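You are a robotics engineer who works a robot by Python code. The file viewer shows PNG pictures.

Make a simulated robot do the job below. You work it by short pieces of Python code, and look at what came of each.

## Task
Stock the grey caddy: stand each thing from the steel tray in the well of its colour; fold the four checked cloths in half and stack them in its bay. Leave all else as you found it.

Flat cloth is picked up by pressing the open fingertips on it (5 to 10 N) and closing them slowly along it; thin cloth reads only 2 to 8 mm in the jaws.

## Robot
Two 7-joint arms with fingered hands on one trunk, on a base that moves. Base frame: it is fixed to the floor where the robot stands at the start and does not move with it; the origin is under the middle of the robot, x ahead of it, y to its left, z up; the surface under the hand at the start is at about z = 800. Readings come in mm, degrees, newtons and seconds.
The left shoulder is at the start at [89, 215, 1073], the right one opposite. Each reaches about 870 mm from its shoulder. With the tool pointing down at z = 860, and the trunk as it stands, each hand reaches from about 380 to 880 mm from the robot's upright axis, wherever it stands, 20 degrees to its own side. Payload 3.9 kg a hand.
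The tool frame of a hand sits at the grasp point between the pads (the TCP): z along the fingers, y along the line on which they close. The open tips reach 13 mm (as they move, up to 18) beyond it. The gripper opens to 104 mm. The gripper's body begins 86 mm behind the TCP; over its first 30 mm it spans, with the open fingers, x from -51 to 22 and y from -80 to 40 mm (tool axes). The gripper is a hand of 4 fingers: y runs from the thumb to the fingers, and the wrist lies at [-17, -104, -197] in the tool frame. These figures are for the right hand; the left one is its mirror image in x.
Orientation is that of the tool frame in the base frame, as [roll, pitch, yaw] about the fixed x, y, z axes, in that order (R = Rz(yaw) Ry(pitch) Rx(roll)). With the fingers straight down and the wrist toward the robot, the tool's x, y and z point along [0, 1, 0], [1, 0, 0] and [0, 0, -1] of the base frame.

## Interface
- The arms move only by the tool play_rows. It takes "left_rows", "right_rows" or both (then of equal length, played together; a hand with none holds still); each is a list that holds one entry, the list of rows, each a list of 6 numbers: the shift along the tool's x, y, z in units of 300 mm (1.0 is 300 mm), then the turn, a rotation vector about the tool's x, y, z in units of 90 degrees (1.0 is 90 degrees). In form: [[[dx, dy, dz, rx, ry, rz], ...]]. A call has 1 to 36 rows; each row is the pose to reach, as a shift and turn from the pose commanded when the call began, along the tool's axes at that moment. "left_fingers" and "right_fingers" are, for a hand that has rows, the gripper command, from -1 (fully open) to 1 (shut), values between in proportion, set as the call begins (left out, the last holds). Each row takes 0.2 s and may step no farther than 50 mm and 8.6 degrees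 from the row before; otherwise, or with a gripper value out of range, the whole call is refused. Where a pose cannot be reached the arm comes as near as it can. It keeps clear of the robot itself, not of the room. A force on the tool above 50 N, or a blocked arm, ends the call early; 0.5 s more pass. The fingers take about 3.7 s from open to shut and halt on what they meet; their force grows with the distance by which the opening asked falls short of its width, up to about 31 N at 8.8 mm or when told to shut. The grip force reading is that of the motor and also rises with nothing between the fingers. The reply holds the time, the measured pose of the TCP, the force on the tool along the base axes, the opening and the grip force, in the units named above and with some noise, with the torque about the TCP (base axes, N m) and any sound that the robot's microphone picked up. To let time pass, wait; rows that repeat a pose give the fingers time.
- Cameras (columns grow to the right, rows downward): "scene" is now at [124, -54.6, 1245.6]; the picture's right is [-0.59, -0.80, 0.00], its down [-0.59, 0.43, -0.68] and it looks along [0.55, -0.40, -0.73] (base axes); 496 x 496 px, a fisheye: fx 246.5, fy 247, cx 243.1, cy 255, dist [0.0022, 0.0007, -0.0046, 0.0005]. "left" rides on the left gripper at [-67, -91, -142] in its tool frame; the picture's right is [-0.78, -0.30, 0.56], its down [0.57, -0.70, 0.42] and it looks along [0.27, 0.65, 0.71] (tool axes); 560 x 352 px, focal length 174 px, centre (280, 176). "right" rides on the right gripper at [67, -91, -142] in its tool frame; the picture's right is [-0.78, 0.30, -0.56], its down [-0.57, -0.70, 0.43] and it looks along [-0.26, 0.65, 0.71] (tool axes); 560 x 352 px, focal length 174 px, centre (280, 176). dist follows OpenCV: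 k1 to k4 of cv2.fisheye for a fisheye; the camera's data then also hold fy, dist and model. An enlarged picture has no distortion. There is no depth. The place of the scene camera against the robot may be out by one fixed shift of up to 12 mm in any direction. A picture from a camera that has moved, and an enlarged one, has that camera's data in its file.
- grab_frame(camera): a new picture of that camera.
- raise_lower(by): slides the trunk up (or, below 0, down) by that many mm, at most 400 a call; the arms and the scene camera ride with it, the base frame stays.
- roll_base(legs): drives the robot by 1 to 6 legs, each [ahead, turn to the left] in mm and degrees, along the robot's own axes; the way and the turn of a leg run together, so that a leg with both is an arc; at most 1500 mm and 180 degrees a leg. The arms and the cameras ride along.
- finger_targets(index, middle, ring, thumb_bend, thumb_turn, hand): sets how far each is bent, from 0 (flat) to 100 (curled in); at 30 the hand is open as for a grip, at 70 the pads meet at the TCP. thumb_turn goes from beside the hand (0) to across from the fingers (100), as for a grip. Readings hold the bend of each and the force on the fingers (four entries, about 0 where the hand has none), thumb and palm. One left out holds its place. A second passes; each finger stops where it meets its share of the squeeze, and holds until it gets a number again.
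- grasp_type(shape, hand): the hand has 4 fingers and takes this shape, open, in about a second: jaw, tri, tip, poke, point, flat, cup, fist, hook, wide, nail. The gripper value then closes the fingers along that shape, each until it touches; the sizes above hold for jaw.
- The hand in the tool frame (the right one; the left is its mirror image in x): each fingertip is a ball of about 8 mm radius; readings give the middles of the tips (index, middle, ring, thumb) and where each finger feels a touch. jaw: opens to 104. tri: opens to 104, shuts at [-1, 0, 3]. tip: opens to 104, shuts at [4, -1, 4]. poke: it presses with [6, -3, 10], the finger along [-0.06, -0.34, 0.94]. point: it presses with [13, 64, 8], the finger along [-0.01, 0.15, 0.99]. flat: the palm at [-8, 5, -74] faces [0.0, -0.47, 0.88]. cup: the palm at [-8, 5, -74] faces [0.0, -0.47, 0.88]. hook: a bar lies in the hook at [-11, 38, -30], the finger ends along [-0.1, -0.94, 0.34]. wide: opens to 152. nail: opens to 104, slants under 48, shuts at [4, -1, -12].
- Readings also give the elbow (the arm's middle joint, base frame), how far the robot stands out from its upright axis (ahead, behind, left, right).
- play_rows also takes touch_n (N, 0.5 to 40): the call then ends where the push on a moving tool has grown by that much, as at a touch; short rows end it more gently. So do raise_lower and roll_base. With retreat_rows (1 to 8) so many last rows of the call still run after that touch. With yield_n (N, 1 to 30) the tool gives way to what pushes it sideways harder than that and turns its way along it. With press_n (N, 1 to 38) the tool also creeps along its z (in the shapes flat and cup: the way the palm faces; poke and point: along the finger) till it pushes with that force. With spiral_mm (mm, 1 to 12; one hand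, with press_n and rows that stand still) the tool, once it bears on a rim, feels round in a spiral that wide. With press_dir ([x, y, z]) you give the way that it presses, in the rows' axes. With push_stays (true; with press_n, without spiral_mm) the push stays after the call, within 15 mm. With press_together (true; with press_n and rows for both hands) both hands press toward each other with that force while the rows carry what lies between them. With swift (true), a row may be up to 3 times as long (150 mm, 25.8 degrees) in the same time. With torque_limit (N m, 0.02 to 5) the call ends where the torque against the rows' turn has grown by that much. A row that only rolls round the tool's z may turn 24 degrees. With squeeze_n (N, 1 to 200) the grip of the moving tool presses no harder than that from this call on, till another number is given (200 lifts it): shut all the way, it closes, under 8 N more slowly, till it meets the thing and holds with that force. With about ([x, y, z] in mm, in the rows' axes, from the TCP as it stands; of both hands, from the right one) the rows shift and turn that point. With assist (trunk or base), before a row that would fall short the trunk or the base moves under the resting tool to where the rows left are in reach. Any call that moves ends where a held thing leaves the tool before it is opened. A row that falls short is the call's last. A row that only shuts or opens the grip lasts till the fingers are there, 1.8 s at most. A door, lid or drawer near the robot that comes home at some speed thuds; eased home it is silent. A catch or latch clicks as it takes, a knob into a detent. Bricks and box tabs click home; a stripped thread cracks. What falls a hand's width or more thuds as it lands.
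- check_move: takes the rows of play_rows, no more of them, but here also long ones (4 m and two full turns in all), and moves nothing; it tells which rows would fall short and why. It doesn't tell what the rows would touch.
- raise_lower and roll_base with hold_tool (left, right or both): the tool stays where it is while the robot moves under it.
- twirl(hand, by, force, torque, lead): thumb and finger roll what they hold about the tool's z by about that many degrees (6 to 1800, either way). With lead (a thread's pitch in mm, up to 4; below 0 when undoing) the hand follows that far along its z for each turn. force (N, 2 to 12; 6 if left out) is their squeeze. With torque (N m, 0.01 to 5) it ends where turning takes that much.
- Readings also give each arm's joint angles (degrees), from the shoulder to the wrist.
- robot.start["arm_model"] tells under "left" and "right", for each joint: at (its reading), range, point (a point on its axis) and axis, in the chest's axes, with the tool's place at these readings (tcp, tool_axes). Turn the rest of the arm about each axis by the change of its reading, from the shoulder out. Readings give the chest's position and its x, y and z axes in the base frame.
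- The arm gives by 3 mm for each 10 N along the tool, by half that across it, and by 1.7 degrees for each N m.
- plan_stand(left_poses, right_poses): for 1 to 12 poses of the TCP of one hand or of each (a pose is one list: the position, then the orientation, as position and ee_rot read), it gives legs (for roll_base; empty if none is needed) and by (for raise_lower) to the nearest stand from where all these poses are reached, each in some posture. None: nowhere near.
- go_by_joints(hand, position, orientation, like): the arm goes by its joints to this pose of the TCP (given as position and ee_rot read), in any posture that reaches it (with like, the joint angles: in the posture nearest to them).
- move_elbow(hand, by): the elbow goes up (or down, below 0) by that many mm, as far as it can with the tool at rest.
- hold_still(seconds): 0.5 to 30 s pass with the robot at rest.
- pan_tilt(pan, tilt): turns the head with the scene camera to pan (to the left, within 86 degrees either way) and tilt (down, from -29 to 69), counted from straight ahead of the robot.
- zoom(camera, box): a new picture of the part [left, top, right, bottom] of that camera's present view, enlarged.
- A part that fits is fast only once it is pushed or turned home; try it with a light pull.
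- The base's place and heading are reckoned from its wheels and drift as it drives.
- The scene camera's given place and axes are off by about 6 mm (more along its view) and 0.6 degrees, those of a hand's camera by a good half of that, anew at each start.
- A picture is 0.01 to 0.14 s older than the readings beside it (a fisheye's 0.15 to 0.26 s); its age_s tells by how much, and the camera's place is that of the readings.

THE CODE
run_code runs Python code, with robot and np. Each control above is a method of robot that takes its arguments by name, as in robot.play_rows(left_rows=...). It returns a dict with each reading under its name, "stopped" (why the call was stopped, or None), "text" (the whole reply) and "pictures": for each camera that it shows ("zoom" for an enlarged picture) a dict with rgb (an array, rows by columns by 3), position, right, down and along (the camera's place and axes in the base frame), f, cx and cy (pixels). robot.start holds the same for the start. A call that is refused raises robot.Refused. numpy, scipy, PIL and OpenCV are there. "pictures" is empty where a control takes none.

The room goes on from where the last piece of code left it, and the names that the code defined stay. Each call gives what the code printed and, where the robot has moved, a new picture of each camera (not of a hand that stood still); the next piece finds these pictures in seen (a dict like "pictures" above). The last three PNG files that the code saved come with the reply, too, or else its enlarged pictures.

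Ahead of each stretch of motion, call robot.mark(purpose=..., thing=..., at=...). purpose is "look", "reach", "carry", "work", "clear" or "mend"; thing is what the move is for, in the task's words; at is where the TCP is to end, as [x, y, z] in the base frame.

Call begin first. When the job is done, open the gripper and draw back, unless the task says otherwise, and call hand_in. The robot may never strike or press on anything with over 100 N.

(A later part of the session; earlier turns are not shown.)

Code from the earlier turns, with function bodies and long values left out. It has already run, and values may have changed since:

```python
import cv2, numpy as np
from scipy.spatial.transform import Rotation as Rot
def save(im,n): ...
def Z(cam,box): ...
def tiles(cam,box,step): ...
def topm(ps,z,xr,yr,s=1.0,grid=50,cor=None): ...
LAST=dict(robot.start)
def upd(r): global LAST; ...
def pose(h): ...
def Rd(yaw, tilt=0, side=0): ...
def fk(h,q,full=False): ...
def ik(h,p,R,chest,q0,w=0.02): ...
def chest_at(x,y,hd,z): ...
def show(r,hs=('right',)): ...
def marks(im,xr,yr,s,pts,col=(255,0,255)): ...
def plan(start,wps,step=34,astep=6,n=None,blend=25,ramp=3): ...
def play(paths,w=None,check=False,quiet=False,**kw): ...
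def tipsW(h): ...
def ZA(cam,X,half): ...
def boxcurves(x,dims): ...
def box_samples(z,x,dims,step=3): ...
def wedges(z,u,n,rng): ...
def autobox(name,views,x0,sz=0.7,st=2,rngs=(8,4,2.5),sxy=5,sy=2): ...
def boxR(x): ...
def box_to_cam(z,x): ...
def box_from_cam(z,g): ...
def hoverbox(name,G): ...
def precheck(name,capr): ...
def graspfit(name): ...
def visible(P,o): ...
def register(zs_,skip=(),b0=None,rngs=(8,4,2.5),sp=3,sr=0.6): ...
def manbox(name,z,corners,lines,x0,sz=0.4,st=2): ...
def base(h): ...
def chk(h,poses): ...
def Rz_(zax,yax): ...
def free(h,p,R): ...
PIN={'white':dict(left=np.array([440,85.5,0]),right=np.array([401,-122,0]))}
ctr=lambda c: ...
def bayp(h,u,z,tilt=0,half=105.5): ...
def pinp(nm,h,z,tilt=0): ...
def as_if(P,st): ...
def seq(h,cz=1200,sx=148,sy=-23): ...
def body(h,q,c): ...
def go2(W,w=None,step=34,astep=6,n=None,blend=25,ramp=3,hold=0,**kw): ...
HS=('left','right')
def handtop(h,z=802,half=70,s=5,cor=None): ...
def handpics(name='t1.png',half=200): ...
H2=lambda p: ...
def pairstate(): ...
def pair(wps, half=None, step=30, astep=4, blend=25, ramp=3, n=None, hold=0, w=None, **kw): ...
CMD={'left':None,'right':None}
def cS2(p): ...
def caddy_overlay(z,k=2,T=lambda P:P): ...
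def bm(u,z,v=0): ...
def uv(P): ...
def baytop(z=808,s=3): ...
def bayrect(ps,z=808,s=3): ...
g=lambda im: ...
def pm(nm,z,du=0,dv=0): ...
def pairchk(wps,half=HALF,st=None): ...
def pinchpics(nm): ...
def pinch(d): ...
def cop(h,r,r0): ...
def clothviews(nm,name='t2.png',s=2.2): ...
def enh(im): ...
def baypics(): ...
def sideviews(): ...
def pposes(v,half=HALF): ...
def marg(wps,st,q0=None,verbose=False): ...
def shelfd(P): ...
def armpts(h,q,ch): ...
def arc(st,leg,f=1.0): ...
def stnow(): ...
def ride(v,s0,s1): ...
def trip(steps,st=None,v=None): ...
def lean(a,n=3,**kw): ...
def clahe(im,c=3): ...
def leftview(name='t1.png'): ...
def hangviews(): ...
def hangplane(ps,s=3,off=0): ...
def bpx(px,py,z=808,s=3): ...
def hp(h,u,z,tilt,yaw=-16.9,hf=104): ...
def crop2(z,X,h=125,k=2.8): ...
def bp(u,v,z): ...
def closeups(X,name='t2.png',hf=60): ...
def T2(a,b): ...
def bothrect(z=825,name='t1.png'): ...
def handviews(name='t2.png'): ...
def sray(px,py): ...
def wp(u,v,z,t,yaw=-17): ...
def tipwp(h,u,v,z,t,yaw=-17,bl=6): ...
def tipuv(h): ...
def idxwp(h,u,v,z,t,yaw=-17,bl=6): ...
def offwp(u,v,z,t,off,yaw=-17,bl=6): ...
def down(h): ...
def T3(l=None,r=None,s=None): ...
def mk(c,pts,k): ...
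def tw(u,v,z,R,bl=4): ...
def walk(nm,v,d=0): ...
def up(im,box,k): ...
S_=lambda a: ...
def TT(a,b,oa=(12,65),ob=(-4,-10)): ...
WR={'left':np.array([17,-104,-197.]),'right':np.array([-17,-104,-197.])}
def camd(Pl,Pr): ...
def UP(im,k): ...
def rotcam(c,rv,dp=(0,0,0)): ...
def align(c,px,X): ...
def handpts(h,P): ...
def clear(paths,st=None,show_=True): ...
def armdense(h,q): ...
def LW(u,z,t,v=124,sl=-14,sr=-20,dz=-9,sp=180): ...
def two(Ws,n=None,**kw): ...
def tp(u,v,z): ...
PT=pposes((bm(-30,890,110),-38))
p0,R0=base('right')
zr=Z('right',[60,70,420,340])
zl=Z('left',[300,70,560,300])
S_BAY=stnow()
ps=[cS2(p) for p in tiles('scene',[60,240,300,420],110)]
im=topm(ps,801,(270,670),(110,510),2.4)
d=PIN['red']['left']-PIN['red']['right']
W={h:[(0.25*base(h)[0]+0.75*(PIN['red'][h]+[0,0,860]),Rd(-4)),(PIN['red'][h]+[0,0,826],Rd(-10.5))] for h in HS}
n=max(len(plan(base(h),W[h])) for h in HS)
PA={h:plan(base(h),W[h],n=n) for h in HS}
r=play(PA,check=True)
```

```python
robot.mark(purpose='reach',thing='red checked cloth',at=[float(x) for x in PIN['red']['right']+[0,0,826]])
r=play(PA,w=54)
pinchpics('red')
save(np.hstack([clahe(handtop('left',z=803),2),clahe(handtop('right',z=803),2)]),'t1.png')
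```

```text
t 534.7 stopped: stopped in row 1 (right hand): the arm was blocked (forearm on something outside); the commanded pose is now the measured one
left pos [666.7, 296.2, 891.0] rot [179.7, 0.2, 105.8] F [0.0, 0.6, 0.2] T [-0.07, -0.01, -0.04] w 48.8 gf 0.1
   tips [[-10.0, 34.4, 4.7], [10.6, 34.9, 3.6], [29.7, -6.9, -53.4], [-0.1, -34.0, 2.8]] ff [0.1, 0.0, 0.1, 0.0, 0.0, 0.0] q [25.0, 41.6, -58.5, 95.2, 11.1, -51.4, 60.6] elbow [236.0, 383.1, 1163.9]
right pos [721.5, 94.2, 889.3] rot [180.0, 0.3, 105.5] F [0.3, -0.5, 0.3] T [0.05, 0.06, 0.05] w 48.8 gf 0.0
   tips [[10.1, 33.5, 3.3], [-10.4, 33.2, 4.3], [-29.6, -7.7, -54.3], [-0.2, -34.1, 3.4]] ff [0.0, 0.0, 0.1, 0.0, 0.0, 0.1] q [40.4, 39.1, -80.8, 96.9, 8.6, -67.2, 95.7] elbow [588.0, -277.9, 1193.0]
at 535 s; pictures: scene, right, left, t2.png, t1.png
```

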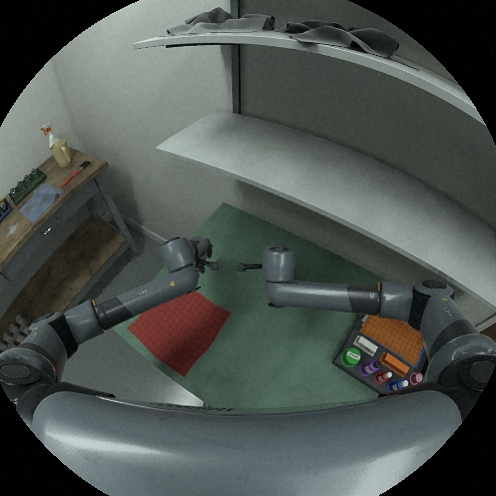

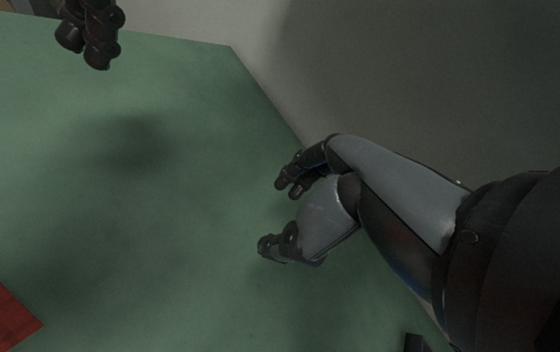

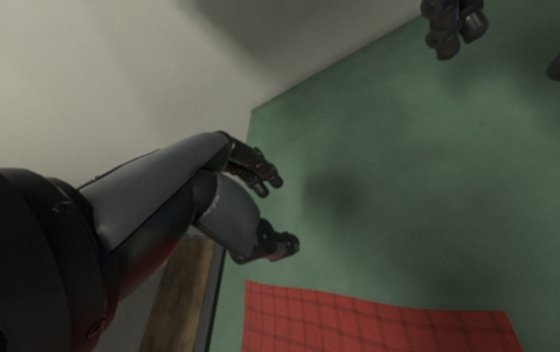

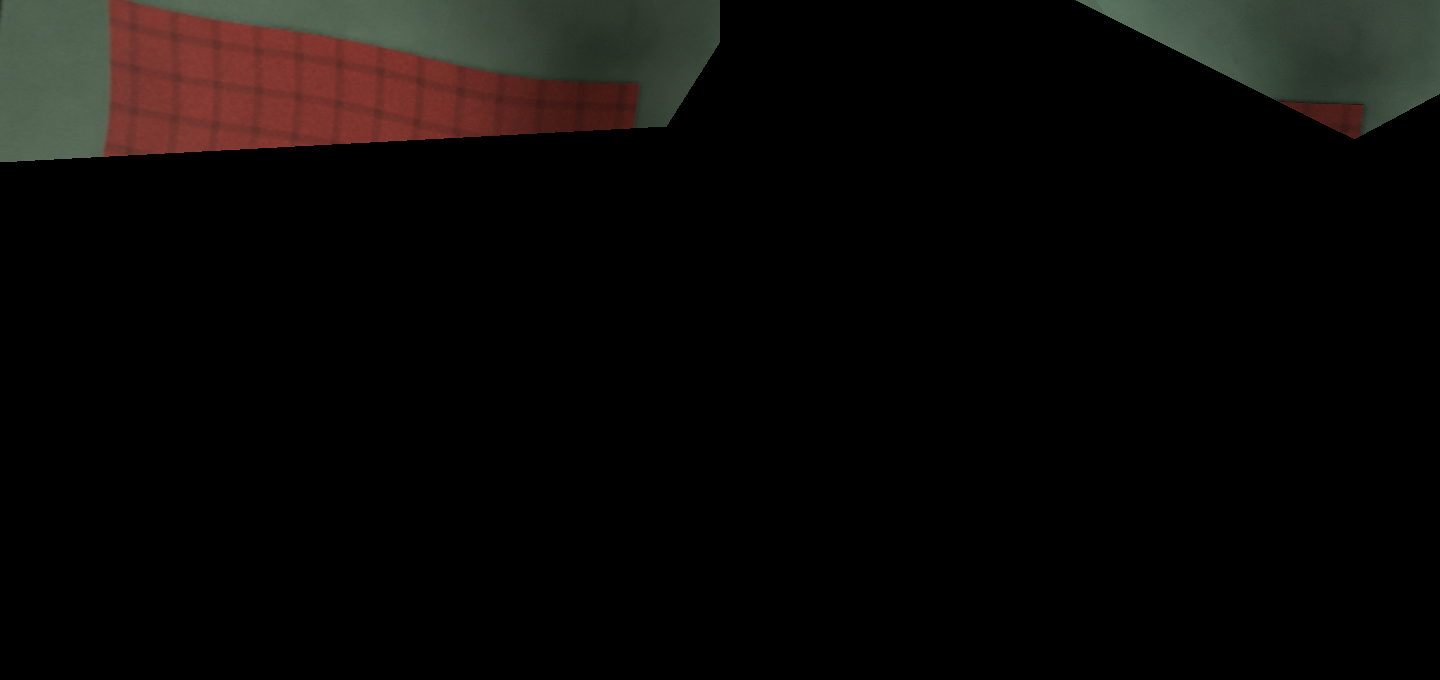

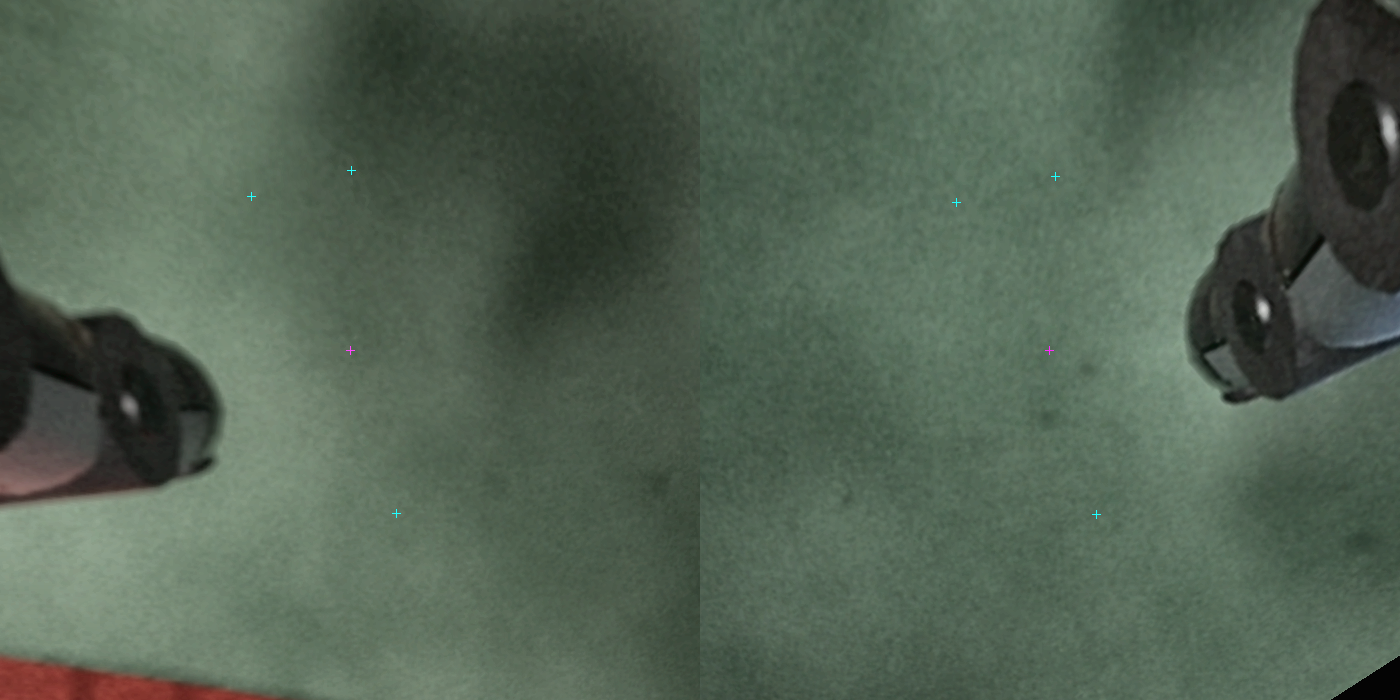

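```python
print([t for t in r['text'].split('\n') if 'sound' in t.lower() or 'stopp' in t.lower()])
robot.mark(purpose='mend',thing='red checked cloth',at=[float(x) for x in PIN['red']['right']+[0,0,826]])
r=upd(robot.roll_base(legs=[[-70,0]])); CMD['left']=CMD['right']=None; show(r,HS); print(stnow(),LAST['robot x, y, heading'])
W={h:[(0.25*base(h)[0]+0.75*(PIN['red'][h]+[0,0,860]),Rd(-4)),(PIN['red'][h]+[0,0,826],Rd(-10.5))] for h in HS}
n=max(len(plan(base(h),W[h])) for h in HS); PA={h:plan(base(h),W[h],n=n) for h in HS}
# worst case over all elbow swivels
def elbow_circle(h,P,st=None):
    st=st or stnow(); ch=chest_at(*st); q,_,_=ik(h,P[0],P[1],ch,np.array(LAST[h+'_joint angles'],float)); pts=fk(h,q,True)[2]@ch[1].T+ch[0]
    S,E,Wr=pts[1],pts[3],P[0]+P[1]@WR[h]; ax=(Wr-S)/np.linalg.norm(Wr-S)
    C=np.array([S+Rot.from_rotvec(ax*a).apply(E-S) for a in np.radians(np.arange(-60,61,5))]); d=shelfd(C); return round(d.min()),C[d.argmin()].round(),E.round()
for i in range(0,n,2): print(elbow_circle('right',PA['right'][i]))
r=play(PA,check=True)
```

```text
['stopped in row 1 (right hand): the arm was blocked (forearm on something outside); the commanded pose is now the measured one']
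t 536.4 stopped: None
left pos [601.7, 269.2, 889.6] rot [179.8, 0.2, 105.9] F [0.1, 0.2, -0.6] T [0.0, -0.05, -0.01] w 53.6 gf 0.0
   tips [[-10.0, 34.4, 4.7], [10.6, 34.9, 3.6], [29.7, -6.9, -53.4], [-0.1, -36.4, 2.8]] ff [0.0, 0.0, 0.0, 0.0, 0.0, 0.1] q [24.9, 41.7, -58.4, 95.2, 11.0, -51.3, 60.6] elbow [168.9, 355.0, 1163.9]
right pos [656.9, 67.2, 887.9] rot [180.0, 0.3, 105.6] F [0.3, -0.3, 0.2] T [0.03, 0.05, 0.04] w 53.6 gf 0.0
   tips [[10.1, 33.5, 3.3], [-10.7, 35.3, 4.2], [-29.6, -7.7, -54.3], [0.2, -36.6, 3.3]] ff [0.0, 0.1, 0.0, 0.0, 0.1, 0.0] q [40.2, 39.0, -80.7, 96.8, 8.5, -67.2, 95.6] elbow [522.9, -306.0, 1192.0]
(134.4, -82.2, np.float64(23.591320094597883), 1364.6) [133.2, -79.5, 23.6]
(77, array([ 574., -261., 1276.]), array([ 521., -302., 1189.]))
(84, array([ 570., -225., 1268.]), array([ 508., -275., 1168.]))
(108, array([ 554., -163., 1264.]), array([ 482., -233., 1144.]))
(148, array([ 521., -112., 1246.]), array([ 446., -185., 1127.]))
(201, array([ 473.,  -78., 1216.]), array([ 404., -144., 1121.]))
(225, array([ 451.,  -59., 1216.]), array([ 387., -127., 1122.]))
every row is in reach
left fingertips at the last pose, as now bent (base frame): [[496.0, 383.0, 823.0], [501.0, 404.0, 823.0], [463.0, 430.0, 881.0], [429.0, 406.0, 823.0]]
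right fingertips at the last pose, as now bent (base frame): [[462.0, 200.0, 822.0], [459.0, 180.0, 822.0], [414.0, 169.0, 880.0], [391.0, 203.0, 823.0]]
at 536 s; pictures: scene, right, left
```

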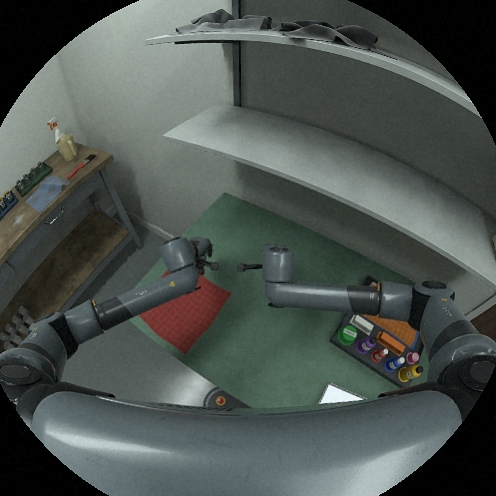

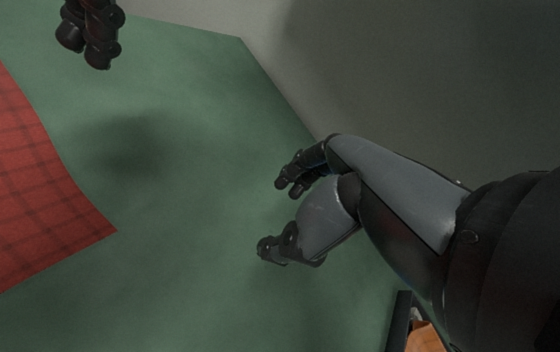

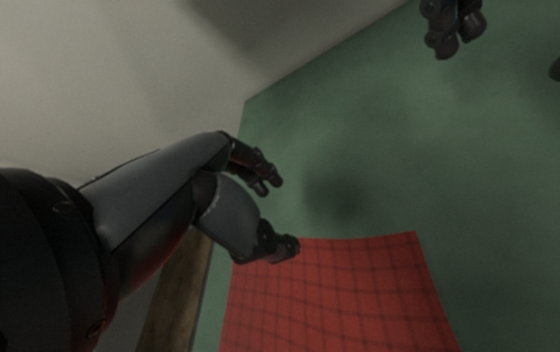

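```python
robot.mark(purpose='reach',thing='red checked cloth',at=[float(x) for x in PIN['red']['right']+[0,0,826]])
r=play(PA)
pinchpics('red')
save(np.hstack([clahe(handtop('left',z=803),2),clahe(handtop('right',z=803),2)]),'t1.png')
```

```text
t 539.6 stopped: None
left pos [464.8, 398.9, 826.9] rot [180.0, 0.0, 79.4] F [0.1, 0.5, -0.1] T [-0.06, -0.01, -0.04] w 54.0 gf 0.1
   tips [[-10.0, 34.4, 4.7], [10.6, 34.9, 3.6], [29.7, -6.9, -53.4], [-0.1, -36.4, 2.8]] ff [0.0, 0.0, 0.1, 0.0, 0.0, 0.0] q [26.4, 68.8, -75.8, 92.8, 39.5, -8.6, 26.3] elbow [105.1, 423.0, 1258.0]
right pos [426.6, 196.8, 826.4] rot [179.9, 0.1, 79.4] F [0.3, -0.4, 0.6] T [0.06, 0.06, 0.03] w 53.6 gf 0.0
   tips [[10.1, 33.5, 3.3], [-10.7, 35.3, 4.2], [-29.6, -7.7, -54.3], [0.2, -36.6, 3.3]] ff [0.0, 0.1, 0.1, 0.0, 0.1, 0.0] q [37.0, -6.9, -94.6, 66.0, 9.2, -94.6, 131.6] elbow [403.9, -121.0, 1131.8]
Traceback (most recent call last):
  File "code281", line 3, in <module>
    pinchpics('red')
    ~~~~~~~~~^^^^^^^
  File "code74", line 5, in pinchpics
    save(np.hstack([handtop('left',z=803),handtop('right',z=803)]),'t1.png')
         ~~~~~~~~~^^^^^^^^^^^^^^^^^^^^^^^^^^^^^^^^^^^^^^^^^^^^^^^^
ValueError: all the input array dimensions except for the concatenation axis must match exactly, but along dimension 0, the array at index 0 has size 699 and the array at index 1 has size 700
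at 540 s; pictures: scene, right, left, 2950_zoom.png, 2952_zoom.png
```

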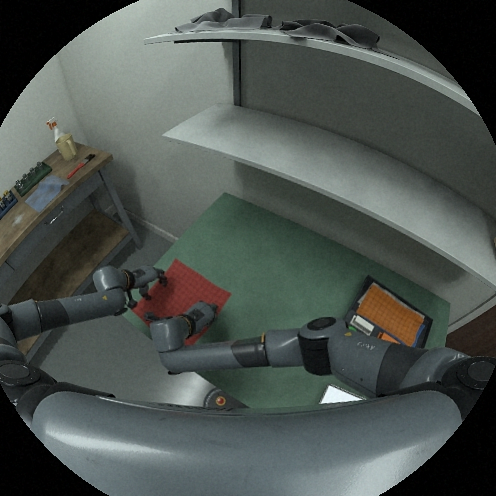

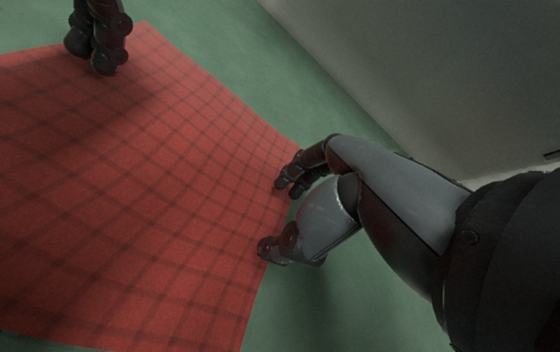

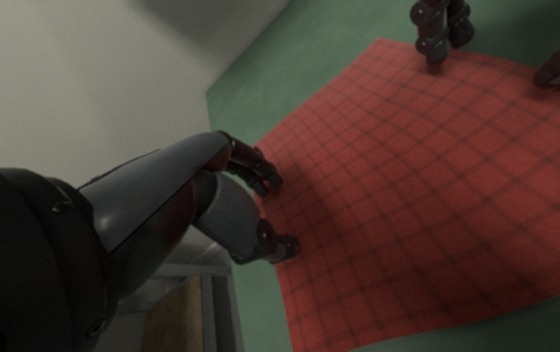

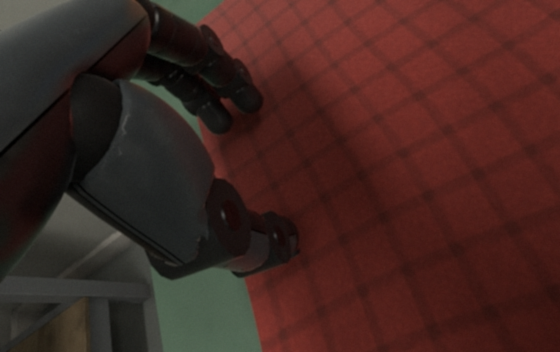

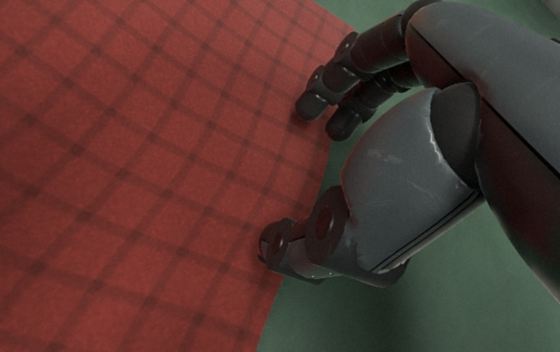

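```python
def handtop(h,z=802,half=70,s=5,cor=None):
    p,R=pose(h); zh=ZA(h,[p[0],p[1],z],130); c=np.round(p)
    xr,yr=(c[0]-half,c[0]+half),(c[1]-half,c[1]+half)
    im=topm([zh],z,xr,yr,s,grid=0,cor=cor); T=tipsW(h)
    marks(im,xr,yr,s,[T[0],T[1],T[3]],(0,255,255)); marks(im,xr,yr,s,[p]); return im
def wide(nm,z=802):
    c=np.round(pm(nm,0)); xr,yr=(c[0]-170,c[0]+190),(c[1]-170,c[1]+170); ims=[]
    for h in HS:
        ps=tiles(h,[200,0,560,352] if h=='left' else [0,0,360,352],260)
        ims.append(marks(clahe(topm(ps,z,xr,yr,2.2,grid=0),3),xr,yr,2.2,[pose(h)[0]],(255,255,0)))
    save(np.hstack(ims),'t2.png')
save(np.hstack([clahe(handtop('left',z=803),2),clahe(handtop('right',z=803),2)]),'t1.png'); wide('red')
```

```text
at 540 s; pictures: t1.png, t2.png
```

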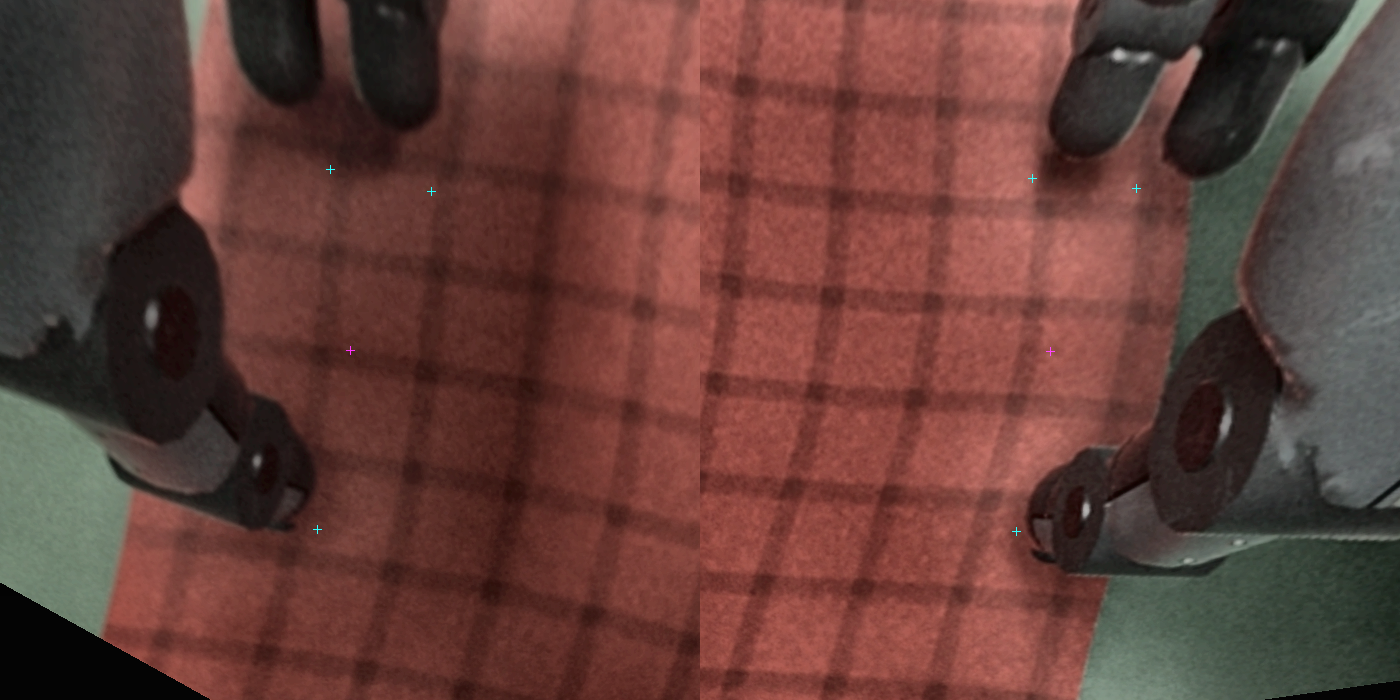

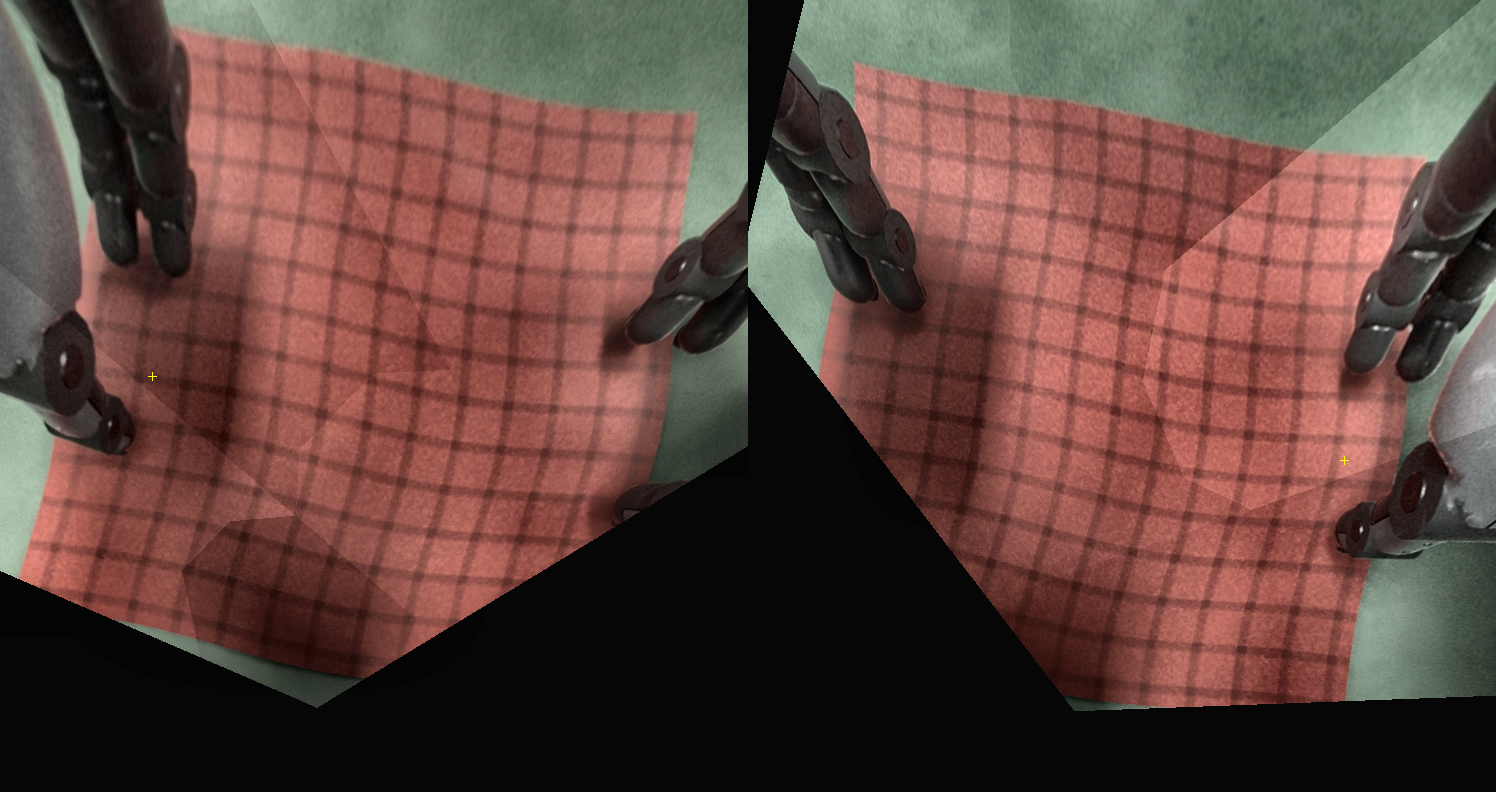

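```python
robot.mark(purpose='work',thing='red checked cloth',at=[425.,202.,816.])
r=pinch({'left':(1,10),'right':(-2,5)})
wide('red',803)
save(np.hstack([clahe(handtop('left',z=803),2),clahe(handtop('right',z=803),2)]),'t3.png')
```

```text
[([468.7, 408.9, 815.6], [-0.2, 0.8, 7.4]), ([425.5, 201.8, 813.3], [1.0, -0.7, 7.6])]
t 545.5 stopped: None
left pos [469.7, 408.0, 816.1] rot [179.6, -0.2, 79.3] F [1.1, -1.6, 8.9] T [-0.04, -0.03, -0.04] w 0.0 gf 31.4
   tips [[-7.0, 5.5, 3.2], [11.0, 3.6, 4.6], [30.1, -3.9, -65.3], [-0.1, -10.5, 3.3]] ff [0.1, 0.0, 0.0, 0.0, 0.0, 0.0] q [29.3, 67.0, -79.4, 88.4, 42.4, -5.8, 24.7] elbow [117.9, 421.0, 1255.0]
right pos [425.6, 201.8, 814.7] rot [179.8, -0.2, 79.4] F [1.0, -0.4, 6.7] T [0.1, 0.07, 0.03] w 0.0 gf 31.0
   tips [[6.5, 1.8, 3.6], [-10.9, 3.0, 4.8], [-29.6, -4.5, -64.0], [-1.4, -13.7, 3.0]] ff [0.0, 0.0, 0.1, 0.0, 0.0, 0.0] q [39.3, -9.1, -98.0, 61.8, 13.2, -91.7, 134.1] elbow [401.9, -109.0, 1138.9]
at 546 s; pictures: scene, right, left, t1.png, t2.png, t3.png
```

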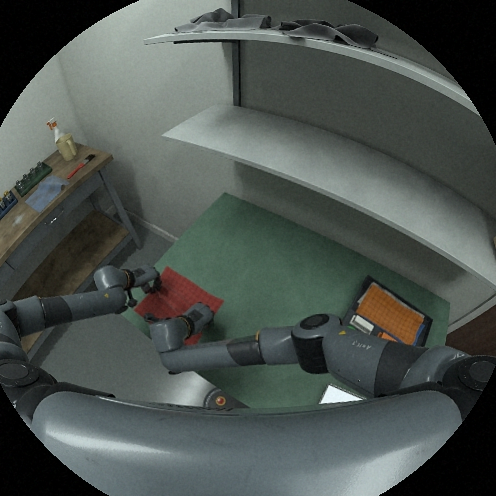

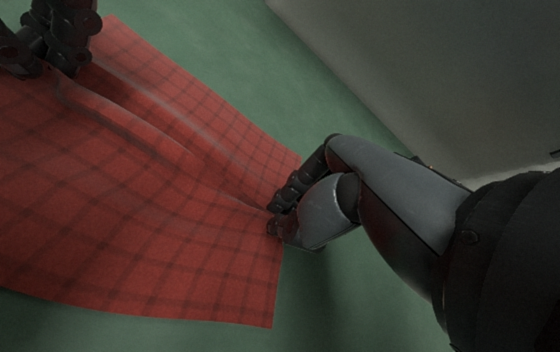

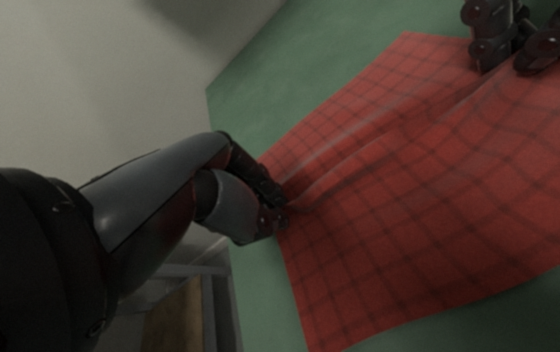

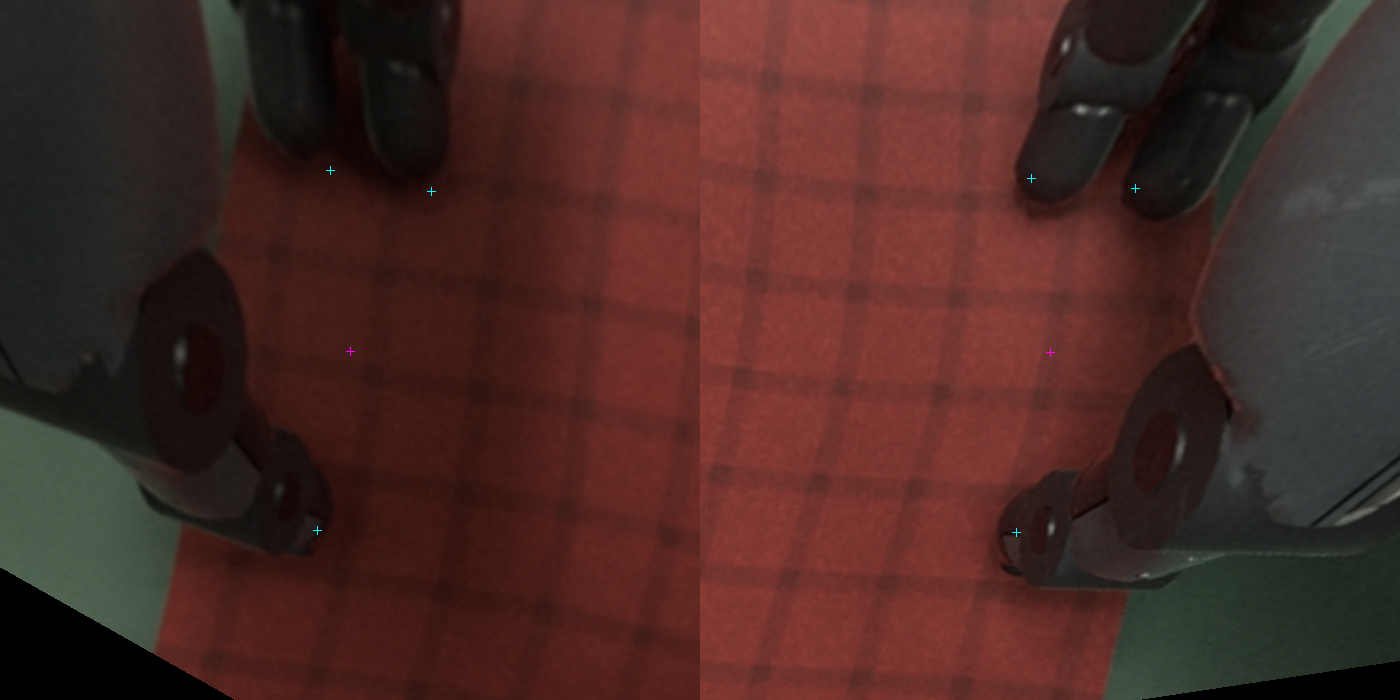

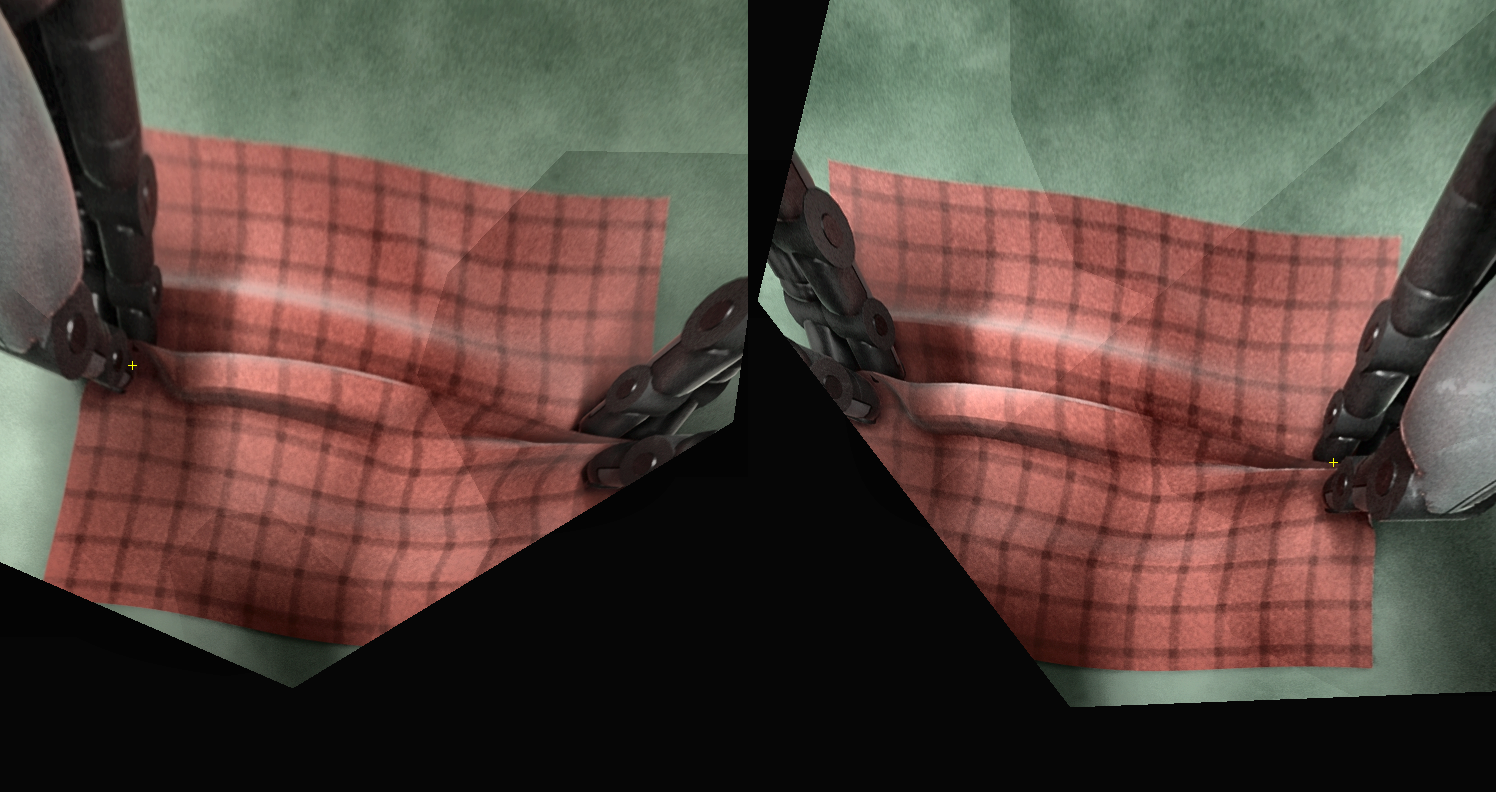

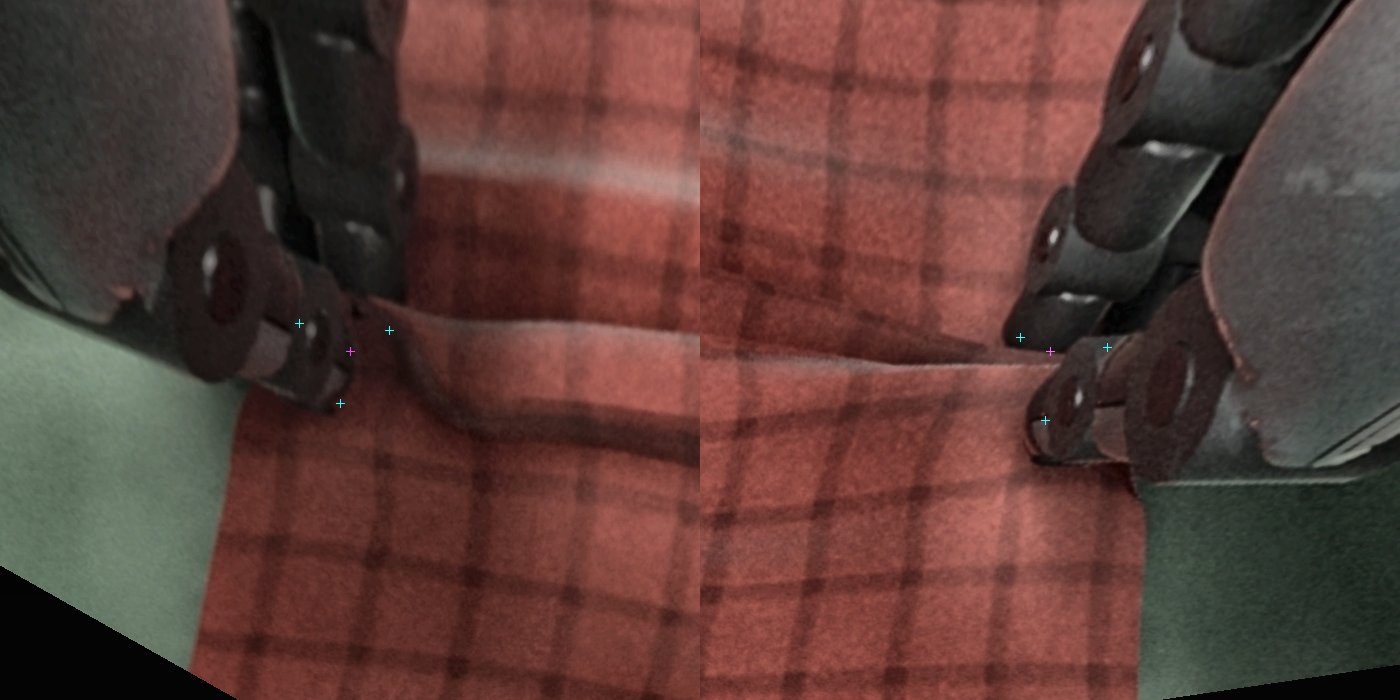

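```python
save(UP(clahe(Z('right',[0,20,190,160])['rgb'],2),1.8),'t1.png')
save(UP(clahe(Z('left',[250,130,410,250])['rgb'],2),1.8),'t2.png')
save(UP(clahe(ZA('scene',pm('red',815),36)['rgb'],2),2),'t3.png')
```

```text
at 546 s; pictures: t1.png, t2.png, t3.png
```

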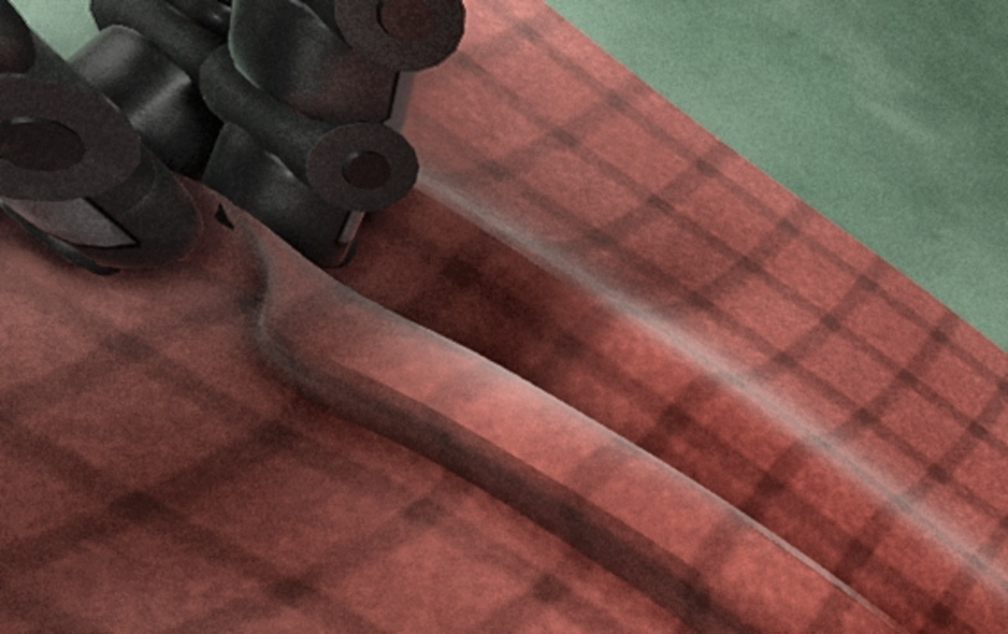

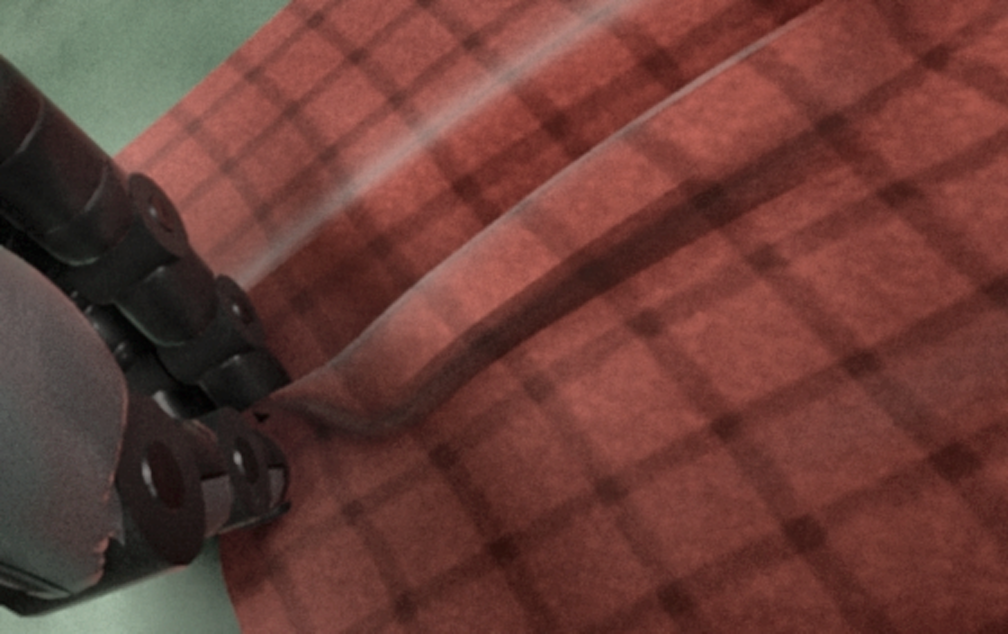

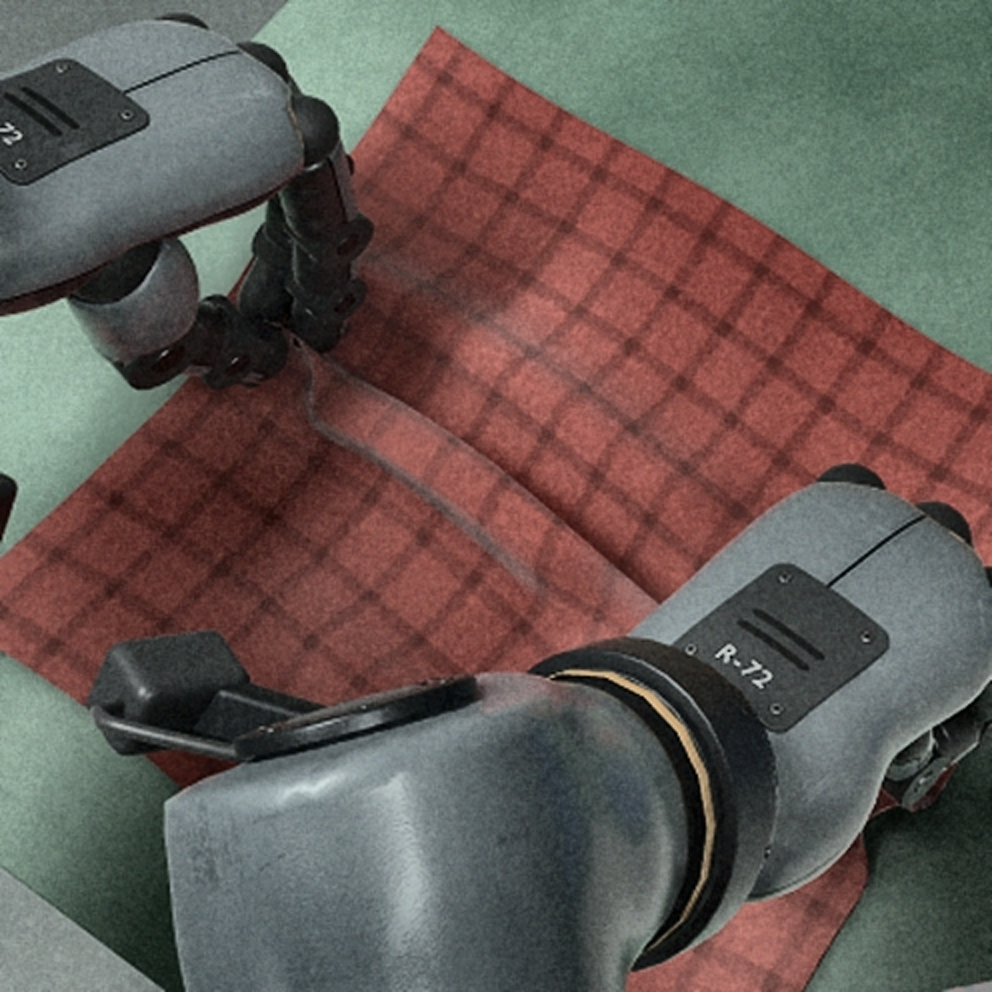

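```python
m,yw,hf=pairstate(); print(m,yw,hf)
robot.mark(purpose='work',thing='red checked cloth',at=[425.,202.,861.])
r=pair([(m+[0,0,46],yw+1)],half=hf-1,n=5)
wide('red',815)
save(UP(clahe(Z('right',[0,0,330,340])['rgb'],2),1.8),'t1.png')
save(UP(clahe(Z('left',[230,0,560,340])['rgb'],2),1.8),'t3.png')
```

```text
[447.65 304.9  815.4 ] -12.071983756554005 105.43155362603738
t 547.0 stopped: None
left pos [466.3, 408.6, 857.2] rot [-179.7, 0.2, 78.9] F [0.0, 0.5, -0.1] T [-0.07, -0.04, -0.03] w 0.0 gf 30.7
   tips [[-7.0, 5.5, 3.2], [11.0, 2.1, 3.9], [30.1, -3.9, -65.3], [-0.1, -10.5, 3.3]] ff [0.0, 0.0, 0.0, 0.0, 0.0, 0.0] q [32.7, 74.2, -81.1, 97.4, 44.7, -8.4, 25.6] elbow [108.0, 433.8, 1291.1]
right pos [428.1, 203.3, 858.4] rot [-179.8, 0.3, 79.0] F [0.3, -0.5, 0.3] T [0.06, 0.06, 0.04] w 0.0 gf 30.9
   tips [[6.5, 1.8, 3.6], [-11.1, 2.2, 4.6], [-29.6, -4.5, -64.0], [-1.4, -13.7, 3.0]] ff [0.0, 0.1, 0.0, 0.0, 0.1, 0.1] q [47.0, -5.1, -98.2, 73.5, 21.3, -98.1, 136.9] elbow [437.9, -106.1, 1160.0]
at 549 s; pictures: scene, right, left, t2.png, t1.png, t3.png
```

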